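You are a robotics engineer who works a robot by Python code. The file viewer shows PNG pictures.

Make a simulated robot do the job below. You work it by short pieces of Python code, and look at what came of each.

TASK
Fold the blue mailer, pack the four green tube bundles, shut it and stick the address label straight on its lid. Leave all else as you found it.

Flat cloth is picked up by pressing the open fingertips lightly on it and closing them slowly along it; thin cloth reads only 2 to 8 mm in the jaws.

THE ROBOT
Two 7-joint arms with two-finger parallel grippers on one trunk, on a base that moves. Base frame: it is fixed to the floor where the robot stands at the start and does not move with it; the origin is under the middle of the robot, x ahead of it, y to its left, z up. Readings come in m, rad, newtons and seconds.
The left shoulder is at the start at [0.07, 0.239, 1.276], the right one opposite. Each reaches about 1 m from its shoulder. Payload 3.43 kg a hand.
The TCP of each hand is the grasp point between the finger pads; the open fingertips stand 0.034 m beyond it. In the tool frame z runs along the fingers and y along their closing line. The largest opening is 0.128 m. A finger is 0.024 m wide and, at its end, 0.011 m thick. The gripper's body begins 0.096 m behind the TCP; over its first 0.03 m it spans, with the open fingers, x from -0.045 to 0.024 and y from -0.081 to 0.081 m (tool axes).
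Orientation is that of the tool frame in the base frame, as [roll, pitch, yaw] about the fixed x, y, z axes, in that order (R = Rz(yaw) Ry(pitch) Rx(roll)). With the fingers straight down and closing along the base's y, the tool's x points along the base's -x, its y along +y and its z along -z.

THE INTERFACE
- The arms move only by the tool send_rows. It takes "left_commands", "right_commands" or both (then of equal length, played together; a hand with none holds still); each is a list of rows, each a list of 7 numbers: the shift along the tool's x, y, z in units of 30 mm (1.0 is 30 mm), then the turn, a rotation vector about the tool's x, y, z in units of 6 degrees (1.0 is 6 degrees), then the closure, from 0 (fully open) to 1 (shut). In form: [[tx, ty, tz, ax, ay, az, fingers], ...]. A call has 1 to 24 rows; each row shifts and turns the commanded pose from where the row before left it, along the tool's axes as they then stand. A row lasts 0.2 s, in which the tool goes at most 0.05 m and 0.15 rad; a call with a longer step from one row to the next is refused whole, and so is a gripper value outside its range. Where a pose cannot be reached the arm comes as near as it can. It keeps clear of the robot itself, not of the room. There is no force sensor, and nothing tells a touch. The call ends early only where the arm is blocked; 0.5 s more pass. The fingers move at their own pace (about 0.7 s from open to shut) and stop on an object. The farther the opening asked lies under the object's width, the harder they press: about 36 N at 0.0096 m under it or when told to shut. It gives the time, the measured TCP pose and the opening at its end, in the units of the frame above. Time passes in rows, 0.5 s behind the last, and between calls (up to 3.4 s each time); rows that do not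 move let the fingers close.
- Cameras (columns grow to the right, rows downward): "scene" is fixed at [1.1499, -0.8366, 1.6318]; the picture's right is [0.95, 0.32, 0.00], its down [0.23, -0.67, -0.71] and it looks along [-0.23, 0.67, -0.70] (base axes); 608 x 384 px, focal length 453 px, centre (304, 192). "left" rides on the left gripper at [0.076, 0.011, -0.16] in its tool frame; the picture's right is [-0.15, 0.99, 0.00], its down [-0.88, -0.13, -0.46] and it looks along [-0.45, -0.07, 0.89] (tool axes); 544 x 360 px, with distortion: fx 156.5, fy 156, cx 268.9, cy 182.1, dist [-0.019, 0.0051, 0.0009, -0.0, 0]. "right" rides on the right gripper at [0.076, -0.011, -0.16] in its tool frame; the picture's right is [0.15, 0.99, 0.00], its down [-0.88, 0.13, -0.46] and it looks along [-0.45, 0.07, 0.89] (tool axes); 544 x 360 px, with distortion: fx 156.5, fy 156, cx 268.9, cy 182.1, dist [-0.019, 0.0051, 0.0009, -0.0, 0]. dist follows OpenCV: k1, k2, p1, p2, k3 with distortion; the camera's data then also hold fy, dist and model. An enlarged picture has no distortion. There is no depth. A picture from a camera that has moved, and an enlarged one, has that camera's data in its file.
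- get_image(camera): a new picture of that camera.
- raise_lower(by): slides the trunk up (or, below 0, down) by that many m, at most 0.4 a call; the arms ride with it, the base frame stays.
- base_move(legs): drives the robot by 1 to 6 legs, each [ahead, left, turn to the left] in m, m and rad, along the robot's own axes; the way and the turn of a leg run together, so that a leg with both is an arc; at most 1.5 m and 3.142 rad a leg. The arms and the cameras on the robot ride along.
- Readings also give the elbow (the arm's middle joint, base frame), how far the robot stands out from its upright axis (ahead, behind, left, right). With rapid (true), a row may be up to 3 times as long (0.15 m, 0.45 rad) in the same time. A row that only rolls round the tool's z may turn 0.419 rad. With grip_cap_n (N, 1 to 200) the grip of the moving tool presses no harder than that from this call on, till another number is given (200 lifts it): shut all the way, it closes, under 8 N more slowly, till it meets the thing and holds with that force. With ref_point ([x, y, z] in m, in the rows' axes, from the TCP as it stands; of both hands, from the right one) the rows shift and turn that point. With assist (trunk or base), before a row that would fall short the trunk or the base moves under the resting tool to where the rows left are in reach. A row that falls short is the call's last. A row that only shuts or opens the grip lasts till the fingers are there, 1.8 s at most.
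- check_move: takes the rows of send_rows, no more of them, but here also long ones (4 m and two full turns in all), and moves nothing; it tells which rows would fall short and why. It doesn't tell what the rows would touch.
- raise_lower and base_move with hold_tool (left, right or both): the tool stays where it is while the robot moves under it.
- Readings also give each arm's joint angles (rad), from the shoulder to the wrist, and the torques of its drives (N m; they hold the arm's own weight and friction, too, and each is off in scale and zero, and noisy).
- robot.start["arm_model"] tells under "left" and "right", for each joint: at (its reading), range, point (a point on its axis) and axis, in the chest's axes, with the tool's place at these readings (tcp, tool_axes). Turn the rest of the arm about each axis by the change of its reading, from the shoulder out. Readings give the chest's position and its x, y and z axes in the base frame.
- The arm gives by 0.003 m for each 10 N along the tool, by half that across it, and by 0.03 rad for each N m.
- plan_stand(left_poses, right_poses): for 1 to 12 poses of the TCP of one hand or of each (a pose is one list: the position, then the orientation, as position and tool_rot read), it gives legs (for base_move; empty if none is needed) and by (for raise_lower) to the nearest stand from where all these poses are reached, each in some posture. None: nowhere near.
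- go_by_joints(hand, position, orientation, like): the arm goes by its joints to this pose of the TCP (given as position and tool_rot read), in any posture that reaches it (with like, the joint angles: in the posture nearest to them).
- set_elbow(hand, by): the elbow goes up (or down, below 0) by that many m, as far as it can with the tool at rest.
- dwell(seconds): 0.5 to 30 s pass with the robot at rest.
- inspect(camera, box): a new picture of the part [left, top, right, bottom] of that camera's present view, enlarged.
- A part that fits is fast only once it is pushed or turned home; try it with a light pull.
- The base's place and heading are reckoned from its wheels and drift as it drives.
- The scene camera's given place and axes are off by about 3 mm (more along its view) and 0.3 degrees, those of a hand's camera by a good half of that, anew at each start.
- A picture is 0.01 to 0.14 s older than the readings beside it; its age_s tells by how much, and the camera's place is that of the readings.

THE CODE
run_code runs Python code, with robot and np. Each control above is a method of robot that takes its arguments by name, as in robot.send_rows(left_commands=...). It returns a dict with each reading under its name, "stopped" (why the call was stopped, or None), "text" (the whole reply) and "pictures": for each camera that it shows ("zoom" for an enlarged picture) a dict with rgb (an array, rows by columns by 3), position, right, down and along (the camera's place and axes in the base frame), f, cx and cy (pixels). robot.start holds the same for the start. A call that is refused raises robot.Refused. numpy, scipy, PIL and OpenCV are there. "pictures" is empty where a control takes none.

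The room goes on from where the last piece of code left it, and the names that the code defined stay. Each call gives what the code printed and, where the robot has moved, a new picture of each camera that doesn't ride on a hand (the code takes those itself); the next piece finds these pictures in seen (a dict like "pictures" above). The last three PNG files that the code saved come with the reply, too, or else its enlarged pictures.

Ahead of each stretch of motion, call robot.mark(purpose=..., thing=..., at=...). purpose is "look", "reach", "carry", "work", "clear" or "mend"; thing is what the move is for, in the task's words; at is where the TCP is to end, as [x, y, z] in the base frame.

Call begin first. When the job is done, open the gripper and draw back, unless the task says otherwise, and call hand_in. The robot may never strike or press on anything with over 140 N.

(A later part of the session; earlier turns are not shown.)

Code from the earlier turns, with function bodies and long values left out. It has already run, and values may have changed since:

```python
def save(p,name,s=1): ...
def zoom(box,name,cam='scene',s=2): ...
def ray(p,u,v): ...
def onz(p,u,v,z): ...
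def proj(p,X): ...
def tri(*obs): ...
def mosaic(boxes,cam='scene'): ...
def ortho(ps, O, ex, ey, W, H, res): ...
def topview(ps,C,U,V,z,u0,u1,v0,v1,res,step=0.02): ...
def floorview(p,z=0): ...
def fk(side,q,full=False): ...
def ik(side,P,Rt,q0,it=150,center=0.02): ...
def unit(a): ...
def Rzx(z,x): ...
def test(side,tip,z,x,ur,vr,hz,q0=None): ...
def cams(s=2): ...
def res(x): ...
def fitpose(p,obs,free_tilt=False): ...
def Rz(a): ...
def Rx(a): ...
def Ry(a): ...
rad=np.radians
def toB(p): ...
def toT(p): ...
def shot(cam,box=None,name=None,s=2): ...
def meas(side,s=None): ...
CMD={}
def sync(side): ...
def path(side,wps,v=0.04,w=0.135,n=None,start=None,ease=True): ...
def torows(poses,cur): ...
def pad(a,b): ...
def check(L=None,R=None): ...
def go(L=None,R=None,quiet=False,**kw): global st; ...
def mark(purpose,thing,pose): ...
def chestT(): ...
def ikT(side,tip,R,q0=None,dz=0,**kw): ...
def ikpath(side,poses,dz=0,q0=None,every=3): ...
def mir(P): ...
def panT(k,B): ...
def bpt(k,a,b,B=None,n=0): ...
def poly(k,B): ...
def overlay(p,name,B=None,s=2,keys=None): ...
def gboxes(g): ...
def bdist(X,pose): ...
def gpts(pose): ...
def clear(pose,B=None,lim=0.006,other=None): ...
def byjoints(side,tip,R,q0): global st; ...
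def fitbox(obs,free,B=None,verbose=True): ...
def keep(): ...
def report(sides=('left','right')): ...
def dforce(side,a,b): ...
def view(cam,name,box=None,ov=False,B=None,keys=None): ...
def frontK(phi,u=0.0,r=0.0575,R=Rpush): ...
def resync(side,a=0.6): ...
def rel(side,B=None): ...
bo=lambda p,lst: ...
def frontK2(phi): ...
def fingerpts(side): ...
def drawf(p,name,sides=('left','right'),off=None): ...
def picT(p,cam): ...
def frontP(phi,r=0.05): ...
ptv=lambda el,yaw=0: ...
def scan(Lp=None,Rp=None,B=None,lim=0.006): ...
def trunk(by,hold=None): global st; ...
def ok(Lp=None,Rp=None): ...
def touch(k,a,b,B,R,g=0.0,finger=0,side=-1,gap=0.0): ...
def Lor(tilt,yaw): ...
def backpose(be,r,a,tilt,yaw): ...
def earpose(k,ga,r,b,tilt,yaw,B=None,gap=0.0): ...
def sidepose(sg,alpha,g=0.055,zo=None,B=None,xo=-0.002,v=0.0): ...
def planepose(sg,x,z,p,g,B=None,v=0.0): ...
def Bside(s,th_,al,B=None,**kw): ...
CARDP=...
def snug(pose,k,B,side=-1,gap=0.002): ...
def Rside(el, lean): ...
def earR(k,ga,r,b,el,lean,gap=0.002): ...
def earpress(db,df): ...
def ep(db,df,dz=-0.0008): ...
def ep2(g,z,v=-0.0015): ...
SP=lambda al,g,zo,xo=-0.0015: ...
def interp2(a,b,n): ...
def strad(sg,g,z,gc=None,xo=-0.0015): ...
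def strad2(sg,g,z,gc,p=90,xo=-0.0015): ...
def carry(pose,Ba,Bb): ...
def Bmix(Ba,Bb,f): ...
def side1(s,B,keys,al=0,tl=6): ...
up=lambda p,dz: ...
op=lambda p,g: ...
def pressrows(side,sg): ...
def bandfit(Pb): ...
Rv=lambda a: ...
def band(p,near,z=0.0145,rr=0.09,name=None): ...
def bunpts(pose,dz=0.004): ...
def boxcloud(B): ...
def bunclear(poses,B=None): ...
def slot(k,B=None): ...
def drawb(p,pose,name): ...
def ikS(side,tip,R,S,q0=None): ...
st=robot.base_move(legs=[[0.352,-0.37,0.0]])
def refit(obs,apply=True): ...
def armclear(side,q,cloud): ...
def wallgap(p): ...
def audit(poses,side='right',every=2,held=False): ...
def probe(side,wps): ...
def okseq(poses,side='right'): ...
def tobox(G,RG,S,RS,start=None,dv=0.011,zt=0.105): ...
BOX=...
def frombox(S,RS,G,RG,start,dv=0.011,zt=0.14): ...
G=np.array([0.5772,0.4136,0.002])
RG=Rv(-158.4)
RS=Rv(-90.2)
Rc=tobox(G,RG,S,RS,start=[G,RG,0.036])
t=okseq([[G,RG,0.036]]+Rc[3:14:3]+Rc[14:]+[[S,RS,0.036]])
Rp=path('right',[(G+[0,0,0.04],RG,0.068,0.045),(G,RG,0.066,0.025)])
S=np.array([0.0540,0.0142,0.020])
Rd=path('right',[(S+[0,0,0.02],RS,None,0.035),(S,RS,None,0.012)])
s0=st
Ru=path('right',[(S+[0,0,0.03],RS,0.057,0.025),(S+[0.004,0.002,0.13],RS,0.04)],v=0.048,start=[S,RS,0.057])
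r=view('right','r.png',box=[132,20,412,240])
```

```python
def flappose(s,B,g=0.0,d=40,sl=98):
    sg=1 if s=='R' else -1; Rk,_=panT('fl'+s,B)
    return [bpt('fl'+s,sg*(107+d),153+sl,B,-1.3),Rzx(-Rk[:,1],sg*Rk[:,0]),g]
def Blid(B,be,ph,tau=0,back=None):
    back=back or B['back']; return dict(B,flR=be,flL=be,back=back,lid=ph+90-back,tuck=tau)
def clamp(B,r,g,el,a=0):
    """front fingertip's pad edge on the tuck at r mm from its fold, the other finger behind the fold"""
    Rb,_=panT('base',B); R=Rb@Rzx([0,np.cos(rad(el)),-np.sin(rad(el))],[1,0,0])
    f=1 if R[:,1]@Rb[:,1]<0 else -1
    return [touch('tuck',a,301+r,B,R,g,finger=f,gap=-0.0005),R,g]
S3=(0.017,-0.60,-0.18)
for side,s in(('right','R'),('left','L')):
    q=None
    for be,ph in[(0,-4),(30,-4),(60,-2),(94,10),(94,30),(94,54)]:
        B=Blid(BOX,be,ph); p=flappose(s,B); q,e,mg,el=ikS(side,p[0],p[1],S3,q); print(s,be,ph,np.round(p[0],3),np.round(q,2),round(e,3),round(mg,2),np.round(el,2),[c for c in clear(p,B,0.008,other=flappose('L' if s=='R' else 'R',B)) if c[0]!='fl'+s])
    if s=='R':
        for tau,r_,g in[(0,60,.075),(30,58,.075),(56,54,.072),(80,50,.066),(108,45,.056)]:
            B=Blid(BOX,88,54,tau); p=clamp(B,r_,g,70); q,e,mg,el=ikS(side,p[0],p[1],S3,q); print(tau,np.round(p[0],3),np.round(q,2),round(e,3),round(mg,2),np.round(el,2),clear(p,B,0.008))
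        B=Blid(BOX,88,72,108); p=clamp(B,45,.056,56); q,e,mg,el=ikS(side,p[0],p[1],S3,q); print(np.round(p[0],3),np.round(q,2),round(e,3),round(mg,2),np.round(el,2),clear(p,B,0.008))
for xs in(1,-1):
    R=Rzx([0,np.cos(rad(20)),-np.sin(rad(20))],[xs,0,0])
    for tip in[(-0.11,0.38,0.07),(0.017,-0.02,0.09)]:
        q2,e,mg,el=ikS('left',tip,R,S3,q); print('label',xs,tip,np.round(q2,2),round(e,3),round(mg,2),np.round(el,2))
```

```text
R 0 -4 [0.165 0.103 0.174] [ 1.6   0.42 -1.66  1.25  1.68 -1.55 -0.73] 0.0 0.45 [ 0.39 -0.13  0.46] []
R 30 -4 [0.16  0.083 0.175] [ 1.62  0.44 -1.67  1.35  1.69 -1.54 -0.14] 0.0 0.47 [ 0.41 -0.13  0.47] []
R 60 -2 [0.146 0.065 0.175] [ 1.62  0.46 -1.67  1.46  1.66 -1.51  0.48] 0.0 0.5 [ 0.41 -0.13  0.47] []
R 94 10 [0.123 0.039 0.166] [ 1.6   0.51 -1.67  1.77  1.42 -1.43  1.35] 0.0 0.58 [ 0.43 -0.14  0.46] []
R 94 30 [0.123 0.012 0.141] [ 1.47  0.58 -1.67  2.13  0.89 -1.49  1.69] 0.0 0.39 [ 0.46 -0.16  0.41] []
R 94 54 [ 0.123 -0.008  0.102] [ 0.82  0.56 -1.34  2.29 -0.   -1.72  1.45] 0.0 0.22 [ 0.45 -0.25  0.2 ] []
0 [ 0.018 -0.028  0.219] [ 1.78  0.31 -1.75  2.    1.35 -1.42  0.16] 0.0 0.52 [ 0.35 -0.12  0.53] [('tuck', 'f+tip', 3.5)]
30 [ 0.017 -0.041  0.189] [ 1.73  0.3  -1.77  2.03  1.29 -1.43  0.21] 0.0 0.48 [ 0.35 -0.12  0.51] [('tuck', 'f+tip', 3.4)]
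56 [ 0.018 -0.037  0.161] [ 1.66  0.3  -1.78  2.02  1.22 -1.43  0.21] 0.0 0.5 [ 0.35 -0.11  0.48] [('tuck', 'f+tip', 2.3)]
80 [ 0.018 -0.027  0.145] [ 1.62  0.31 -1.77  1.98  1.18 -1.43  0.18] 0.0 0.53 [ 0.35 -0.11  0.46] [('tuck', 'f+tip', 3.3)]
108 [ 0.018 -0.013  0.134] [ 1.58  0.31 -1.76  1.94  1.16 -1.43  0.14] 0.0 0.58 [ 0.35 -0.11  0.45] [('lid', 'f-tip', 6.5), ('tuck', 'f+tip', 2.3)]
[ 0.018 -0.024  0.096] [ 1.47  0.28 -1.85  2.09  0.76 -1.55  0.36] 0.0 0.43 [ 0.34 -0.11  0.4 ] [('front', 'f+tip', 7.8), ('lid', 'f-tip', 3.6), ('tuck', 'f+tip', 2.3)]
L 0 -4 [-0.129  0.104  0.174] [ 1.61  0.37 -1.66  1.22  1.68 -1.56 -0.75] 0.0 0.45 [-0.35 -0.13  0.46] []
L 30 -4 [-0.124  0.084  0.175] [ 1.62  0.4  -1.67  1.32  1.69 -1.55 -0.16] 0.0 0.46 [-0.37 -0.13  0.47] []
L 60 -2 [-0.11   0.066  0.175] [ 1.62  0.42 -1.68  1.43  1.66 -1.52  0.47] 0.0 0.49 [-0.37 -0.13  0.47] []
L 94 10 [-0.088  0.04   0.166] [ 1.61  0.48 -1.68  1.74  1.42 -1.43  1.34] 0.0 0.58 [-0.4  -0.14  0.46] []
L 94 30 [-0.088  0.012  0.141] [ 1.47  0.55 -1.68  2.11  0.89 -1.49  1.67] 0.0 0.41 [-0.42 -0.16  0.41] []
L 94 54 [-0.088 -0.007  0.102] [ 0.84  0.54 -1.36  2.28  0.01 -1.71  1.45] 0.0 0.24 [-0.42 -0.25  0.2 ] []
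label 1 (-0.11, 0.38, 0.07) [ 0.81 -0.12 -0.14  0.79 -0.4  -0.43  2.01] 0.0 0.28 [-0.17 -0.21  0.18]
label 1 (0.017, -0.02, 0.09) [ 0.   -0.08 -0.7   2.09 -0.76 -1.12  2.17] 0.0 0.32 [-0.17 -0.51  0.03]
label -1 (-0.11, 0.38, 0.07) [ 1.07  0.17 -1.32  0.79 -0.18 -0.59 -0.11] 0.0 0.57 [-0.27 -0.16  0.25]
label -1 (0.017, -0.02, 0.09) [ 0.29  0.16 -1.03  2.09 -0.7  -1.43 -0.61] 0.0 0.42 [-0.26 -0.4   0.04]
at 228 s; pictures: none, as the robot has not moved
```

```python
c,A=chestT(); print(c,A[:,0])
robot.mark(purpose='reach',thing='blue mailer: lid flaps',at=[float(x) for x in toB(np.array([0.165,0.103,0.21]))])
st=robot.base_move(legs=[[-0.368,0.183,0.0]],hold_tool='both'); print(st['stopped'],st['text'][:200]); report()
print(chestT())
```

```text
[ 0.198  -0.2274  0.6307] [-0.0096  1.     -0.0031]
None t: 236.9
left_position: [0.6179, -0.03, 1.2373]
left_tool_rot: [3.137, -0.001, -1.527]
left_grip_width: 0.0296
left_joint angles: [1.592, 0.316, -1.468, 0.824, 1.504, -1.665, 0.757]
left_joint torques
left tip [-196.1  200.3  400.3] dev [-0.1  1.5  0.9] rot [-0.11 -0.03  0.29] w 0.0296 q [ 1.59  0.32 -1.47  0.82  1.5  -1.66  0.76] el [-0.32 -0.12  0.64]
right tip [ 54.8  19.5 149.6] dev [-3.2  3.3 -0.4] rot [-0.   -0.02  0.23] w 0.0398 q [ 1.37  0.29 -1.83  1.47  1.39 -1.23  1.25] el [ 0.34 -0.12  0.54]
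t 236.9 chest z 1.4363 None {}
(array([ 0.0229, -0.5918,  0.6333]), array([[-0.0135, -0.9999, -0.0004],
       [ 0.9999, -0.0135,  0.0053],
       [-0.0054, -0.0003,  1.    ]]))
at 237 s; pictures: scene
```

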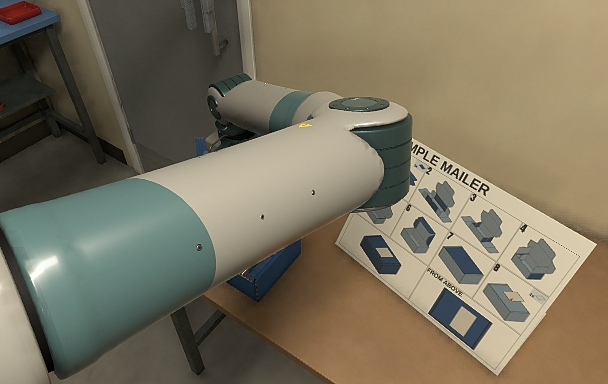

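```python
for s in CMD:
    t,R=meas(s); CMD[s]=[t,R,CMD[s][2]]
trunk(-0.185,hold='right')
for s in CMD:
    t,R=meas(s); CMD[s]=[t,R,CMD[s][2]]
r=view('right','r.png',box=[132,20,412,240],ov=True,keys=['base','front','topR','topL','back','flR','flL']); l=view('left','l.png',ov=True)
```

```text
left tip [-197.1  200.9  215.6] dev [-1.1  0.6  0.3] rot [ 0.11  0.03 -0.  ] w 0.0296 q [ 1.6   0.31 -1.48  0.82  1.51 -1.66  0.75] el [-0.33 -0.12  0.46]
right tip [ 54.9  19.5 150.1] dev [ 0.1 -0.   0.5] rot [0.11 0.   0.  ] w 0.0398 q [ 1.62  0.34 -1.71  1.62  1.61 -1.44  1.29] el [ 0.37 -0.11  0.47]
t 240.5 chest z 1.2503 None {}
at 241 s; pictures: scene, r.png, l.png
```

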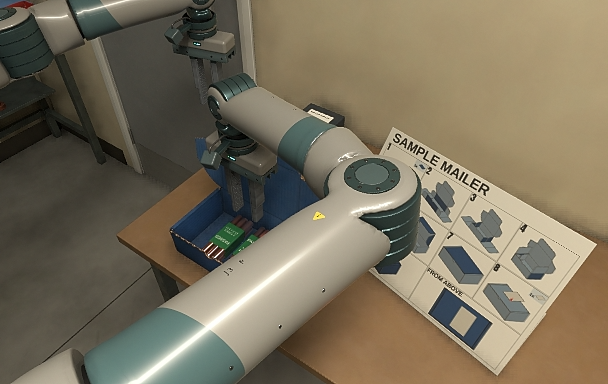

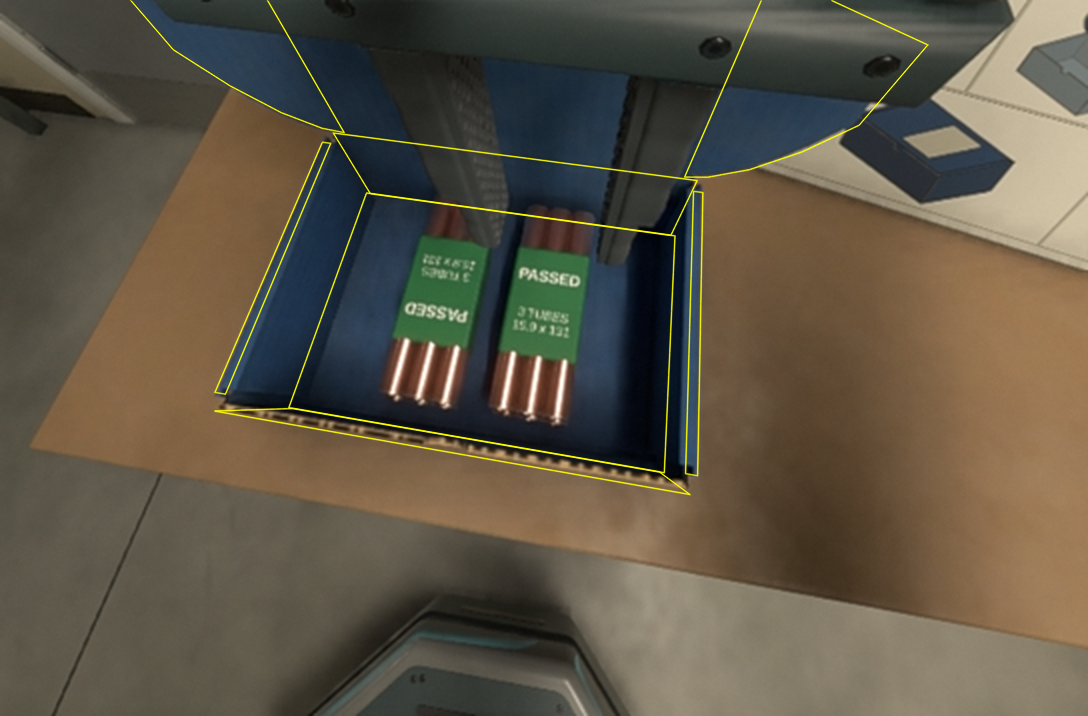

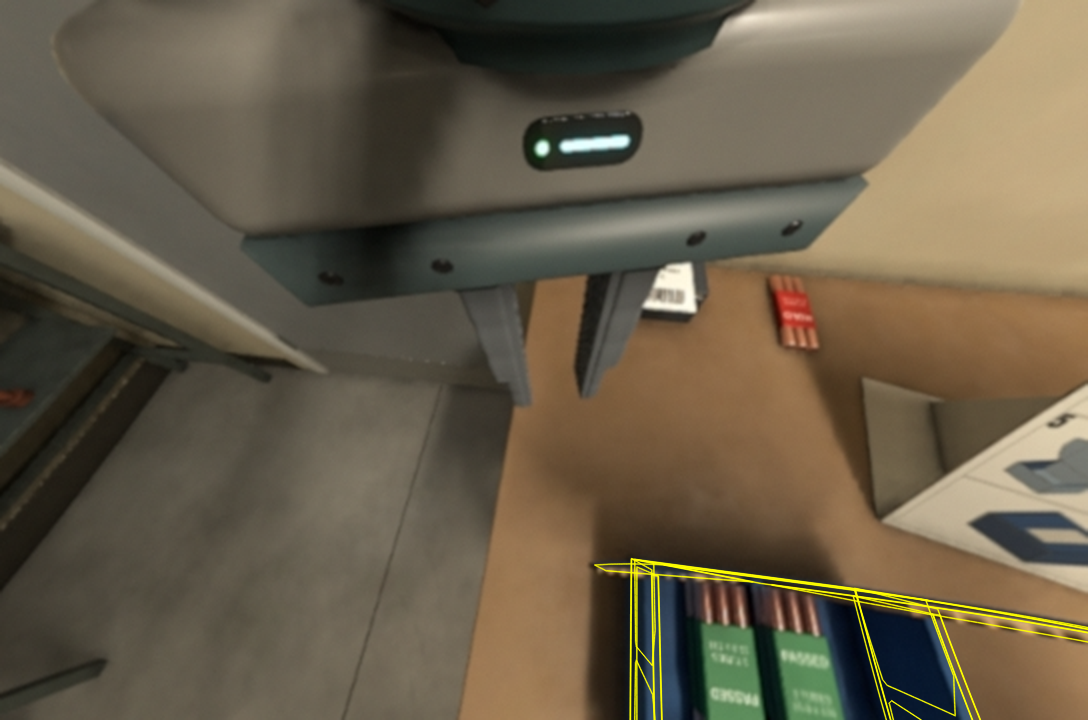

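```python
BOX.update(front=87.3,back=87.0,lid=0,flL=4,flR=0)
pR=flappose('R',BOX,0.03,sl=150); pL=flappose('L',BOX,0.03,sl=150)
Rp=path('right',[(np.array([0.11,0.035,0.215]),Rv(-55),0.03),(pR[0]+[-0.008,-0.012,0.012],Rv(-10),0.03),tuple(pR)],v=0.04,w=0.14)
Lp=path('left',[(np.array([-0.16,0.15,0.24]),Rv(-125),0.03),tuple(pL)],v=0.04,w=0.145)
print(len(Lp),len(Rp),ok(Lp,Rp),scan(Lp,Rp,BOX,0.012))
mark('reach','blue mailer: lid flaps',flappose('R',BOX))
go(L=Lp,R=Rp)
r=view('right','r.png',box=[132,20,412,240],ov=True,keys=['lid','tuck','front','topR','back','flR']); l=view('left','l.png',box=[132,20,412,240],ov=True,keys=['lid','tuck','front','topL','back','flL']); a=view('scene','a.png',box=[165,100,345,305],ov=True)
```

```text
14 13 True 0
left tip [-127.5   98.8  227.7] dev [ 1.4 -2.5  1.4] rot [-0.36 -0.12 -0.03] w 0.0296 q [ 1.56  0.41 -1.42  1.31  1.56 -1.74 -0.62] el [-0.36 -0.13  0.46]
right tip [167.2 103.9 225.9] dev [ 2.1  1.  -0.3] rot [-0.36  0.17 -0.07] w 0.0308 q [ 1.65  0.44 -1.59  1.32  1.68 -1.63 -0.67] el [ 0.41 -0.12  0.49]
t 244.8 chest z 1.26 None {"left joints allow a turn about the tool's z of": [2.269, -3.665], "right joints allow a turn about the tool's z of": [3.665, -2.269]}
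at 245 s; pictures: scene, r.png, l.png, a.png
```

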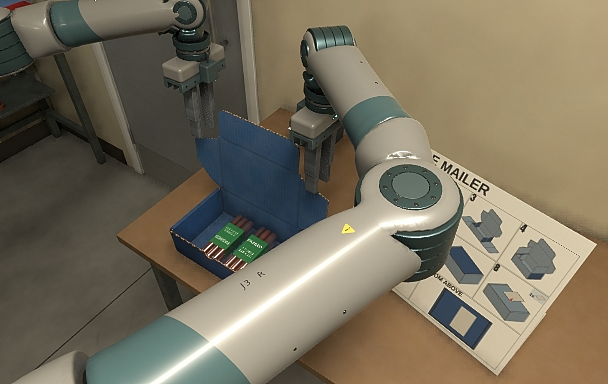

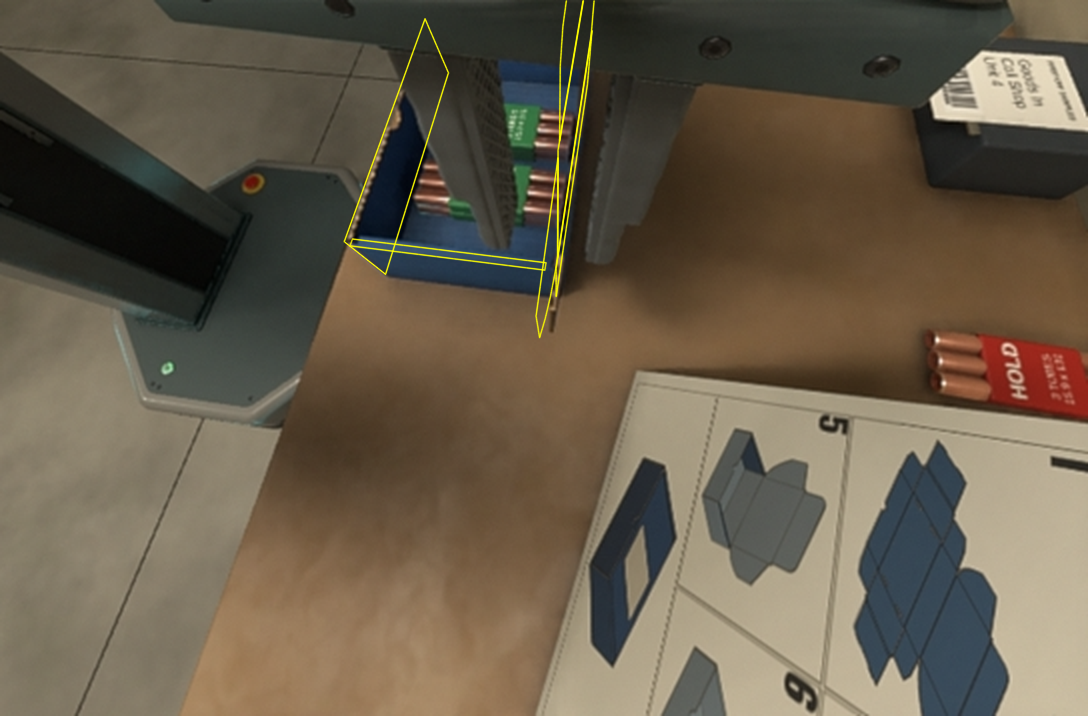

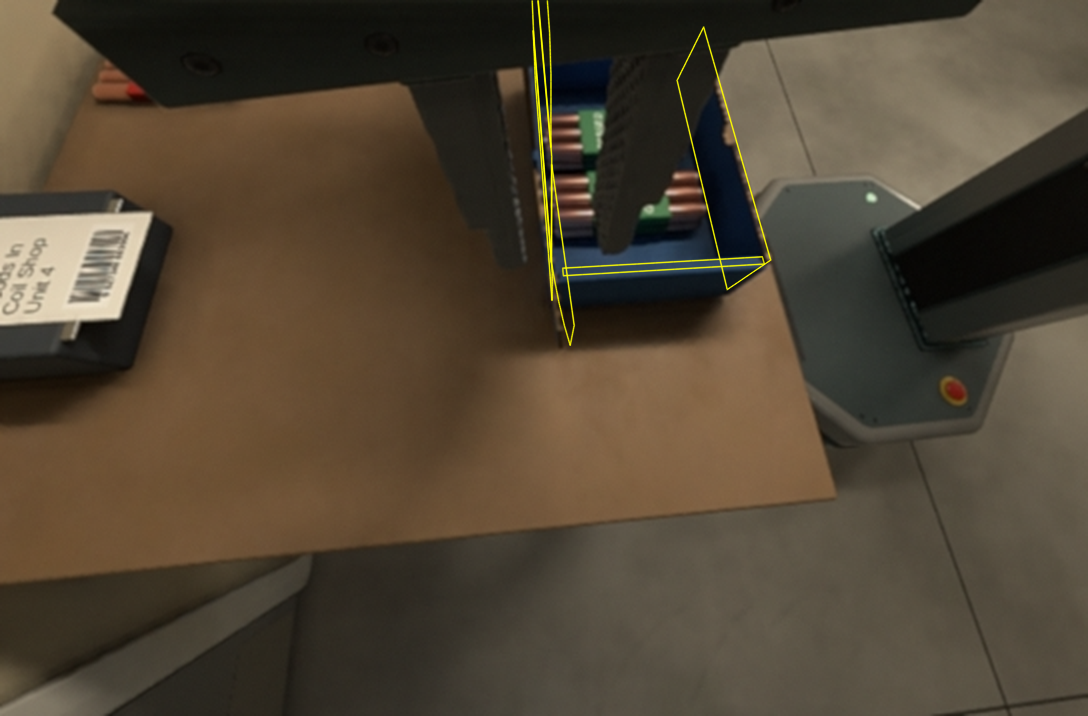

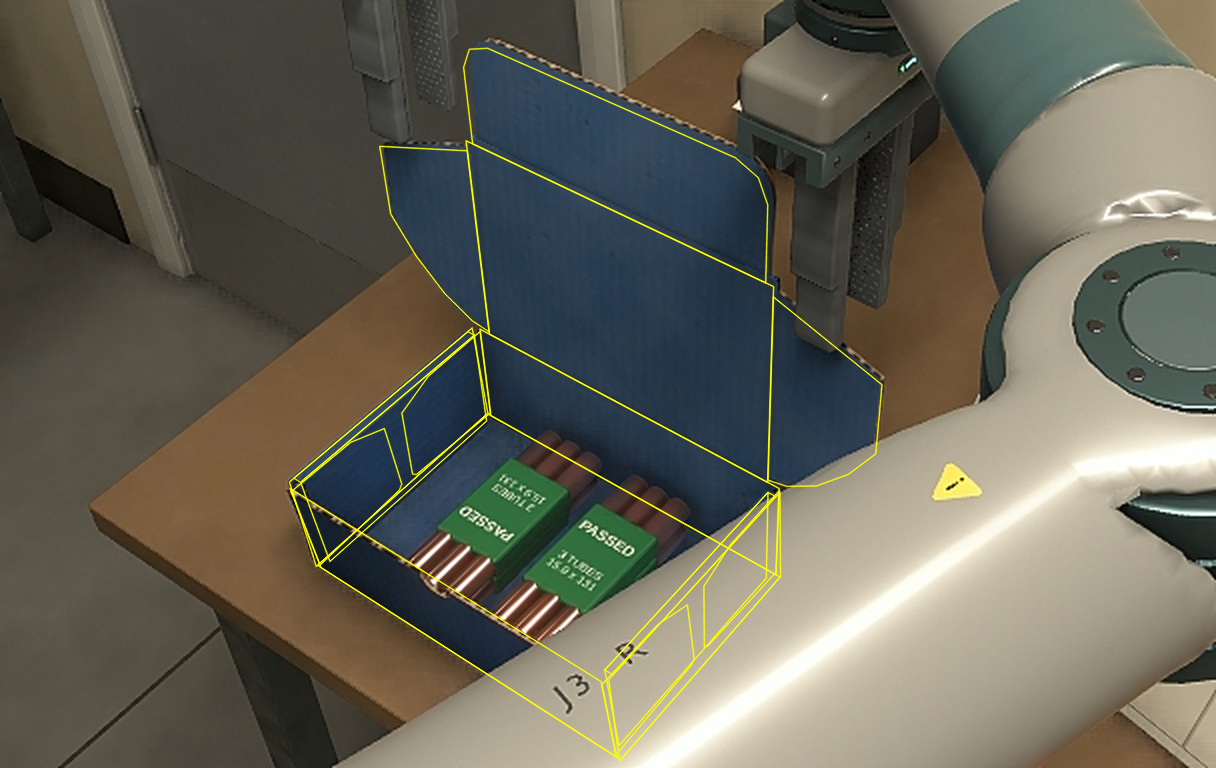

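```python
r=view('right','r.png',box=[245,115,345,200]); l=view('left','l.png',box=[200,115,300,200]); l2=view('left','c.png',box=[340,90,500,240])
```

```text
at 245 s; pictures: r.png, l.png, c.png
```

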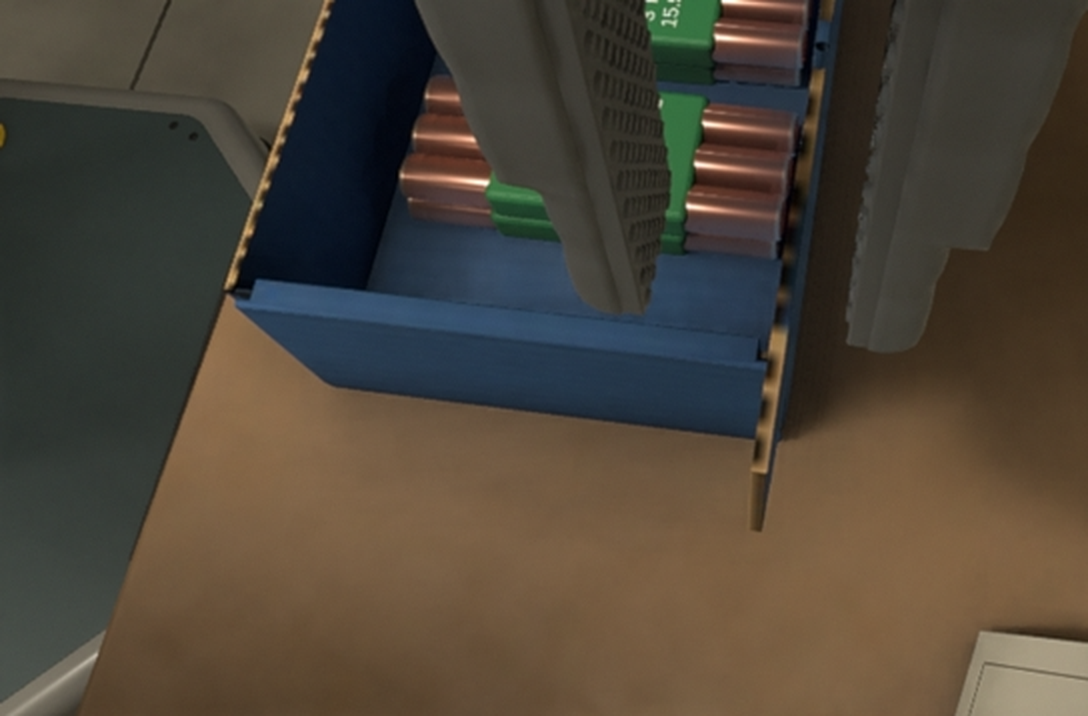

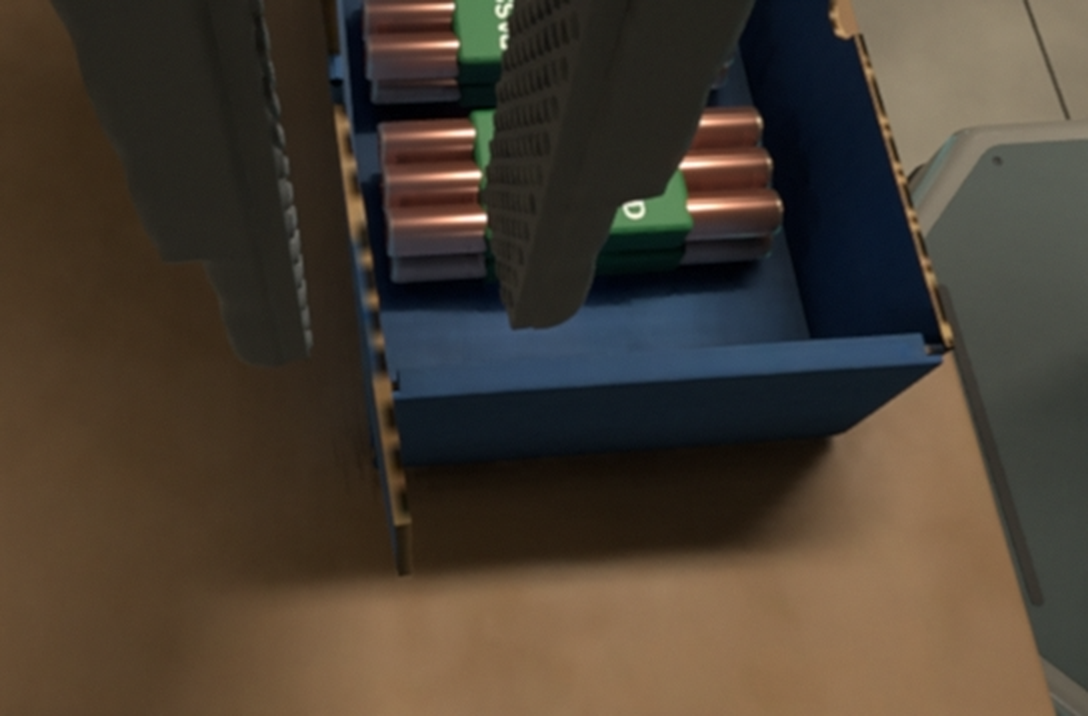

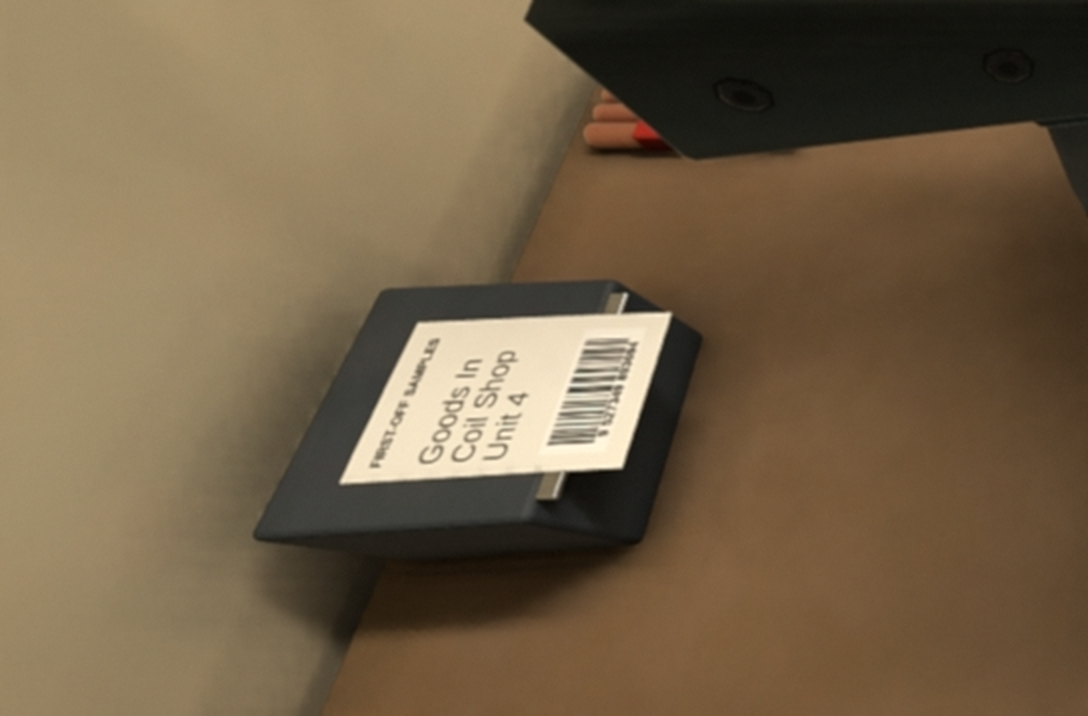

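```python
obs=[(r,'flR',176,270,761,472),(r,'flR',176,219,757,530),(r,'flR',107,294,817,72),(r,'front',115,-154,230,290),(r,'owR',196.5,-77.5,238,306),(r,'base',118,-76.5,334,385),(r,'owR',196.5,77,766,372),
(l,'flL',-176,270,403,524),(l,'flL',-176,219,405,574),(l,'flL',-107,294,340,108),(l,'front',-115,-154,950,346),(l,'owL',-196.5,-77.5,941,363),(l,'base',-118,-76.5,840,434)]
Bf=fitbox(obs,['u','v','z','yaw','front','back','lid','flR','flL'],BOX)
for o in obs: X=bpt(o[1],o[2],o[3],Bf); print(o[1:4],np.round((onz(o[0],o[4]/2,o[5]/2,X[2])-X)*1000,1))
r2=view('right','b.png',box=[70,180,200,260]); s2=view('scene','a.png',box=[280,95,355,160])
```

```text
{'u': 15.9, 'v': 16.9, 'z': -0.2, 'yaw': 0.1, 'front': 86.8, 'back': 86.1, 'lid': -0.4, 'flR': 0.7, 'flL': 4.0} res [4.5 3.9 2.1 1.7 3.7 1.  4.2 3.6 2.9 0.9 1.7 2.6 2.9]
('flR', 176, 270) [-1.5  0.1  0. ]
('flR', 176, 219) [-1.6 -0.   0. ]
('flR', 107, 294) [ 0.7 -0.5  0. ]
('front', 115, -154) [-0.5  0.8  0. ]
('owR', 196.5, -77.5) [ 1.3  2.1 -0. ]
('base', 118, -76.5) [-0.3  0.6 -0. ]
('owR', 196.5, 77) [ 2.3 -0.6 -0. ]
('flL', -176, 270) [1.2 0.2 0. ]
('flL', -176, 219) [ 1.1 -0.   0. ]
('flL', -107, 294) [-0.2  0.3  0. ]
('front', -115, -154) [ 0.5 -1.  -0. ]
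('owL', -196.5, -77.5) [-1.5  0.3 -0. ]
('base', -118, -76.5) [-0.3 -1.9 -0. ]
at 245 s; pictures: b.png, a.png
```

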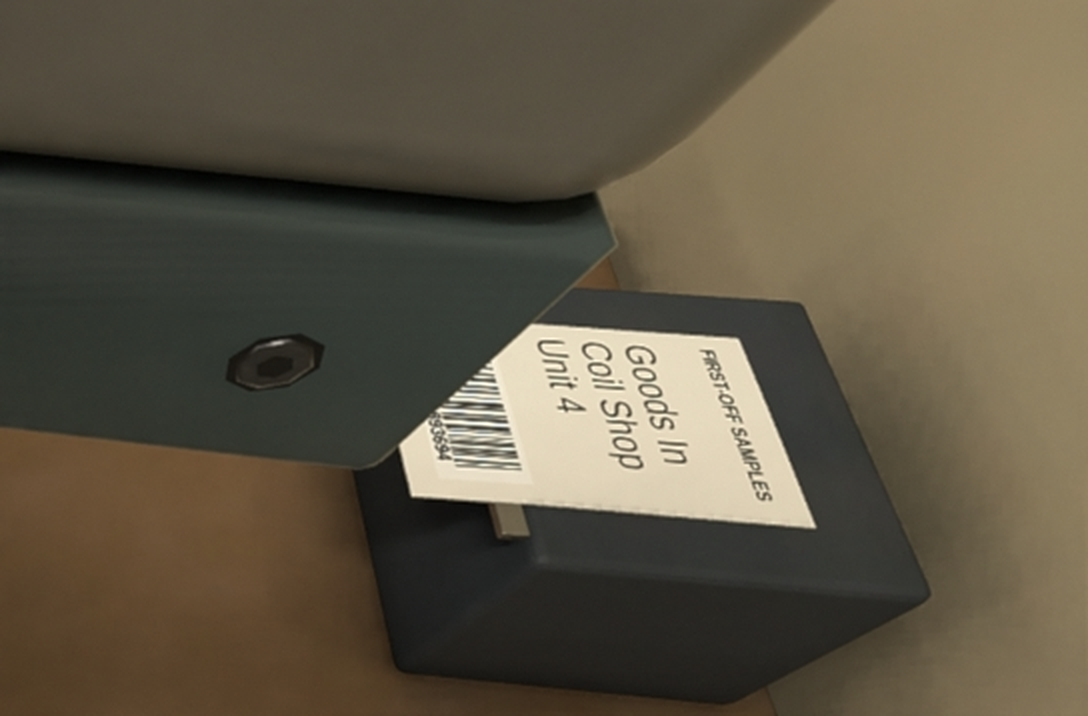

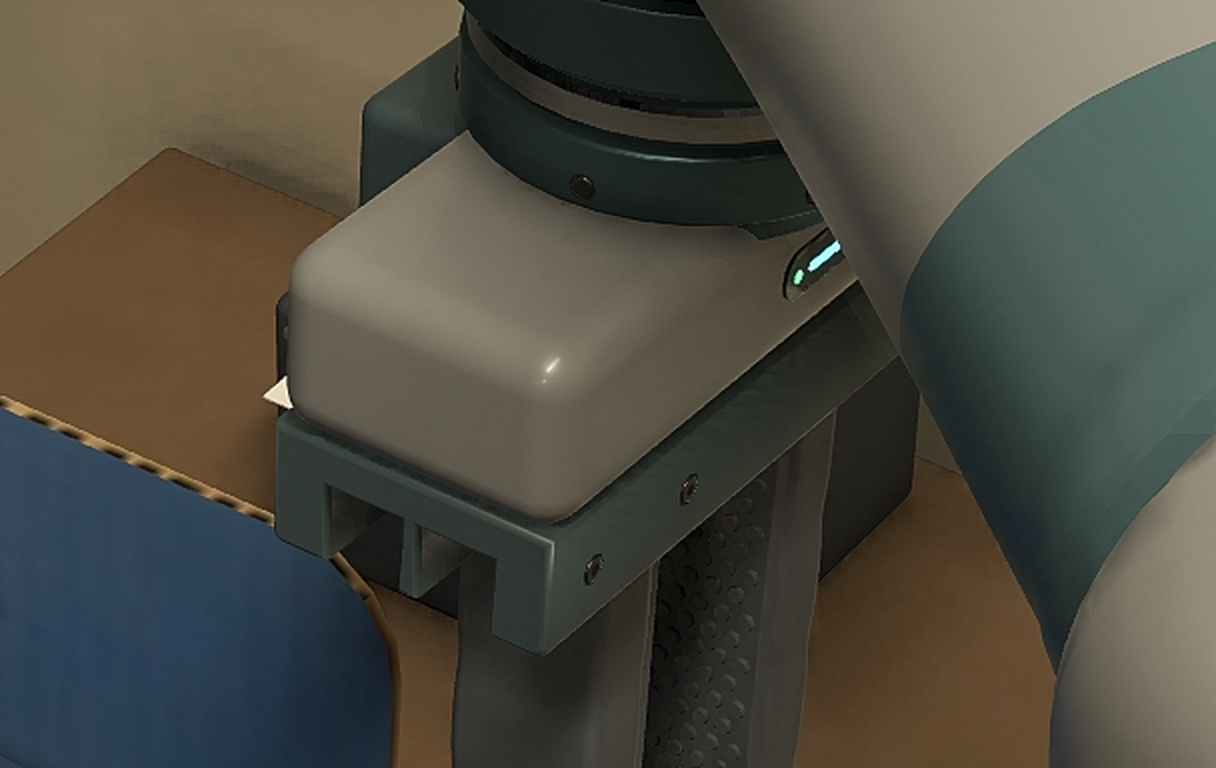

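```python
BOX=Bf; BOX['c'][2]=0
LAB={}
for n,(pl,pr_) in {'fr':((672,312),(412,497)),'br':((418,323),(816,528)),'bl':((340,484),(739,338))}.items():
    X,e=tri((l2,pl[0]/2,pl[1]/2),(r2,pr_[0]/2,pr_[1]/2)); LAB[n]=X; print(n,X,e)
X,e=tri((l2,624/2,468/2),(s2,263/2,397/2)); LAB['fl']=X; print('fl',X,e)
print('peel bar',tri((l2,628/2,293/2),(r2,498/2,538/2)))
def flappose(s,B,g=0.0,d=40,sl=98):
    sg=1 if s=='R' else -1; Rk,_=panT('fl'+s,B)
    return [bpt('fl'+s,sg*(107+d),153+sl,B,0),Rzx(-Rk[:,1],sg*Rk[:,0]),g]
resync('left',0.8); resync('right',0.8)
Lp=path('left',[tuple(flappose('L',BOX,0.022,sl=132)),tuple(flappose('L',BOX,0.016))],v=0.025); Rp=path('right',[tuple(flappose('R',BOX,0.022,sl=132)),tuple(flappose('R',BOX,0.016))],v=0.025)
print(len(Lp),len(Rp),ok(Lp,Rp),scan(Lp,Rp,BOX,0.006))
ph0=BOX['back']+BOX['lid']-90
bes=[3,8,15,23,31,39,47,55,63,71,78,84,89,92,94,94,94,94,94,94,94,94]
phs=[ph0]*9+[-3.5,-2,1,5,11,17,24,31,38,44,49,53,54]
BB=[Blid(BOX,max(be,0),ph,back=BOX['back']+1.5*np.clip((ph-ph0)/40,0,1)) for be,ph in zip(bes,phs)]
for i,b in enumerate(BB): b['flL']=max(b['flL'],4+i)if i<2 else b['flL']
LF=[flappose('L',b) for b in BB]; RF=[flappose('R',b) for b in BB]
rr=np.array(torows(RF,flappose('R',BOX))); print(np.linalg.norm(rr[:,3:6],axis=1).max()*rad(6))
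print(okseq([flappose('R',BOX)]+RF,'right'),okseq([flappose('L',BOX)]+LF,'left'))
for a_,b_,B in zip(LF,RF,BB):
    x=[c for c in clear(a_,B,0.008,other=b_) if c[0]!='flL']
    if x: print(x)
```

```text
fr [-0.0311  0.38    0.0709] [0.0003, 0.0003]
br [-0.0308  0.4938  0.0714] [0.0004, 0.0004]
bl [-0.1066  0.4943  0.0715] [0.0001, 0.0001]
fl [-0.1073  0.3805  0.0693] [0.0006, 0.0006]
peel bar (array([-0.019 ,  0.4037,  0.0698]), [0.001, 0.001])
4 4 True 0
0.14025181303733136
ok ok
at 245 s; pictures: scene
```

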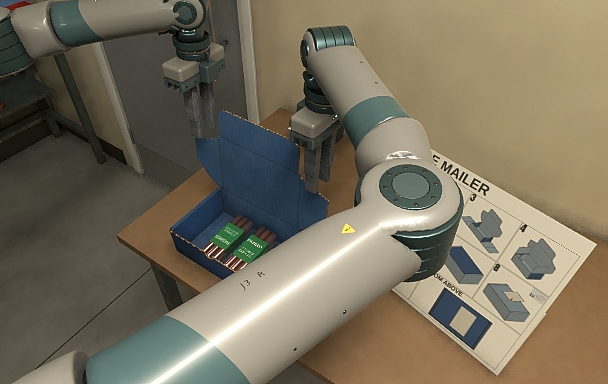

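```python
go(L=Lp+[flappose('L',BOX)],R=Rp+[flappose('R',BOX)],grip_cap_n=20)
if st['left_grip_width']<0.004 and st['right_grip_width']<0.004:
    mark('work','blue mailer: lid flaps',RF[-1])
    go(L=LF[:15],R=RF[:15])
B=BB[14]
r=view('right','r.png',box=[132,20,412,240],ov=True,B=B,keys=['lid','front','topR','flL','flR']); l=view('left','l.png',box=[132,20,412,240],ov=True,B=B,keys=['lid','front','topL','flR','flL']); a=view('scene','a.png',box=[165,100,345,305],ov=True,B=B)
```

```text
left tip [-131.3  103.5  172.9] dev [-0.1  0.6 -1.4] rot [-0.21  0.15 -0.04] w 0.0023 q [ 1.48  0.4  -1.44  1.28  1.52 -1.69 -0.64] el [-0.36 -0.13  0.42]
right tip [161.4 105.4 174.6] dev [-1.3 -0.3  0.5] rot [ 0.04 -0.18  0.34] w 0.0016 q [ 1.57  0.42 -1.6   1.29  1.64 -1.59 -0.68] el [ 0.4  -0.12  0.46]
t 247.1 chest z 1.26 None {"left joints allow a turn about the tool's z of": [2.269, -3.665], "right joints allow a turn about the tool's z of": [3.665, -2.269]}
left tip [-90.1  31.  156.9] dev [-1.7  0.4 -1.5] rot [ 0.13 -0.17  0.03] w 0.0022 q [ 1.4   0.53 -1.45  1.92  1.15 -1.59  1.42] el [-0.41 -0.15  0.39]
right tip [119.7  30.8 159.6] dev [-0.3 -0.2  1.2] rot [ 0.17 -0.11 -0.17] w 0.0016 q [ 1.59  0.53 -1.7   1.93  1.24 -1.42  1.53] el [ 0.44 -0.14  0.46]
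t 250.8 chest z 1.2585 None {"left joints allow a turn about the tool's z of": [4.538, -1.745], "right joints allow a turn about the tool's z of": [1.571, -4.538]}
at 251 s; pictures: scene, r.png, l.png, a.png
```

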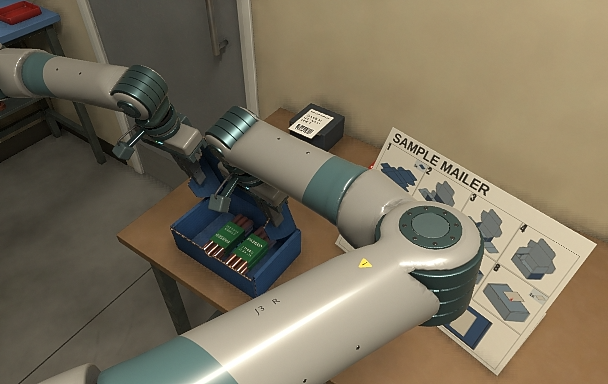

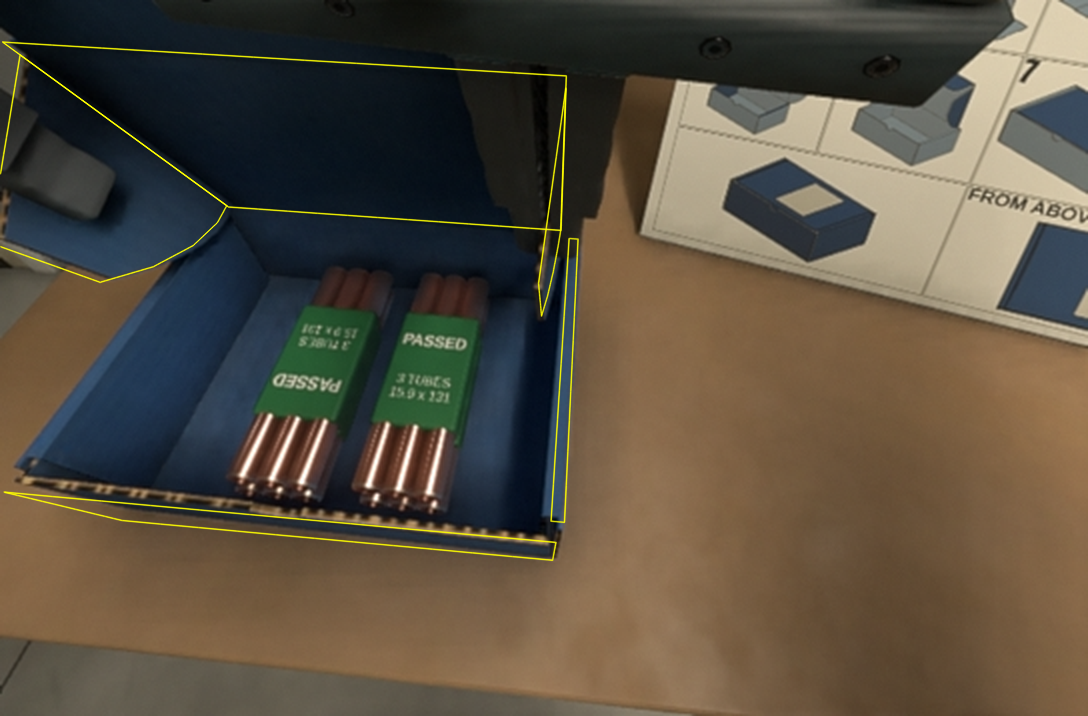

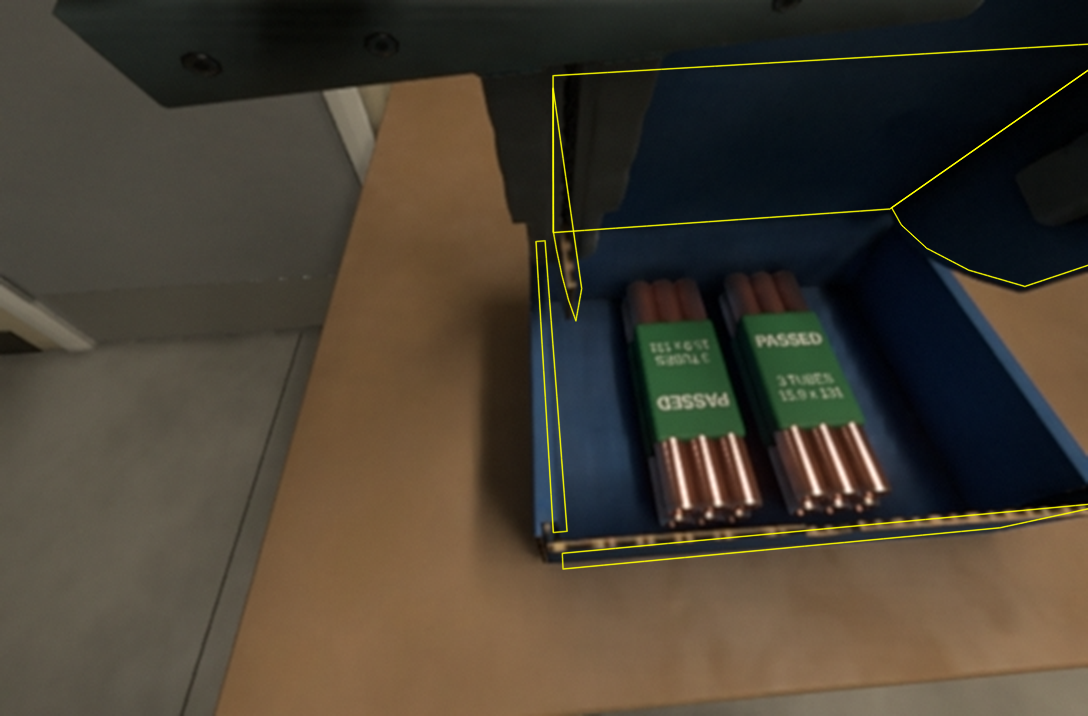

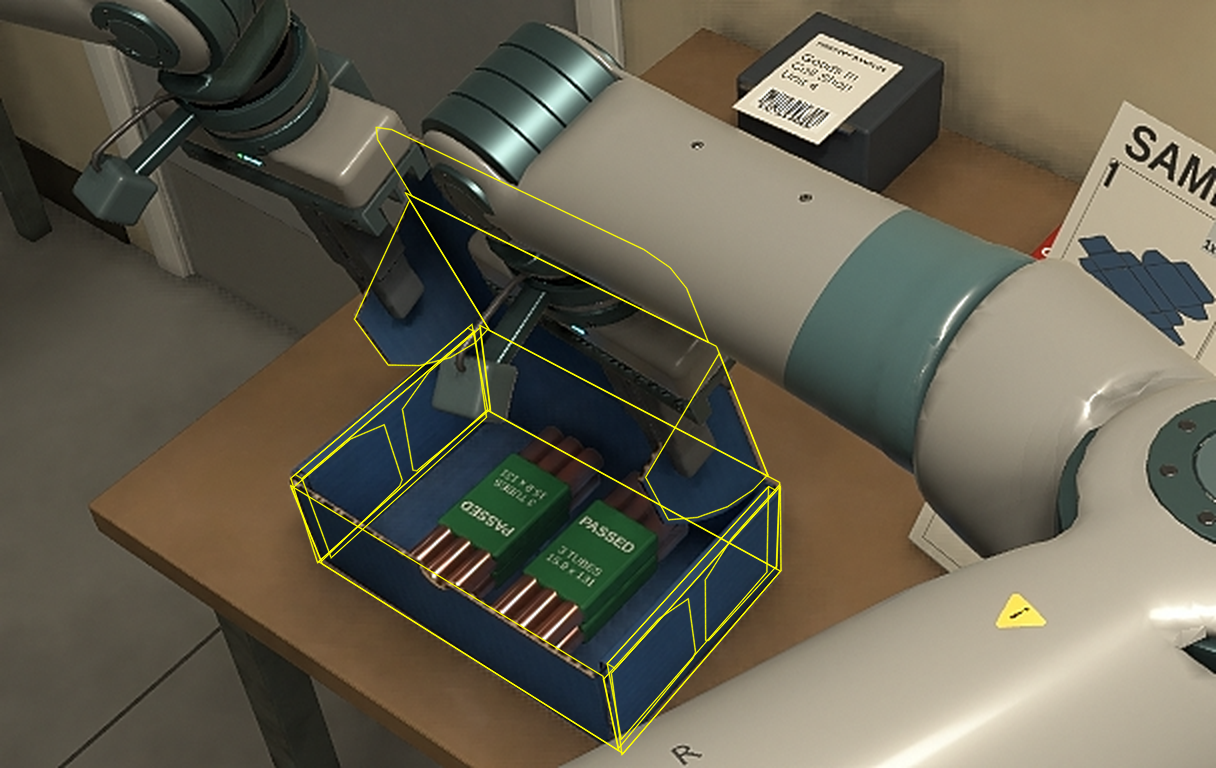

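```python
s0=st
go(L=LF[15:],R=RF[15:])
print(dforce('left',s0,st)[0],dforce('right',s0,st)[0])
B=BB[-1]
r=view('right','r.png',box=[132,20,452,260]); l=view('left','l.png',box=[92,20,412,260]); a=view('scene','a.png',box=[150,130,330,310],ov=True,B=B)
```

```text
left tip [-89.4  -6.  101.4] dev [-1.1  0.3 -0.4] rot [ 0.75 -0.07  0.12] w 0.0022 q [ 1.17  0.56 -1.76  2.31  0.1  -1.71  1.81] el [-0.42 -0.19  0.29]
right tip [118.5  -4.7 104.5] dev [-1.7  1.2  2.8] rot [ 0.68  0.42 -0.46] w 0.0016 q [ 1.36  0.49 -1.98  2.31  0.19 -1.72  2.05] el [ 0.43 -0.14  0.35]
t 252.9 chest z 1.2529 None {"left joints allow a turn about the tool's z of": [5.585, -2.793], "right joints allow a turn about the tool's z of": [2.618, -5.585]}
[ 0.8277 -8.7982 -1.2398] [  0.5064 -11.2222  -1.4394]
at 253 s; pictures: scene, r.png, l.png, a.png
```

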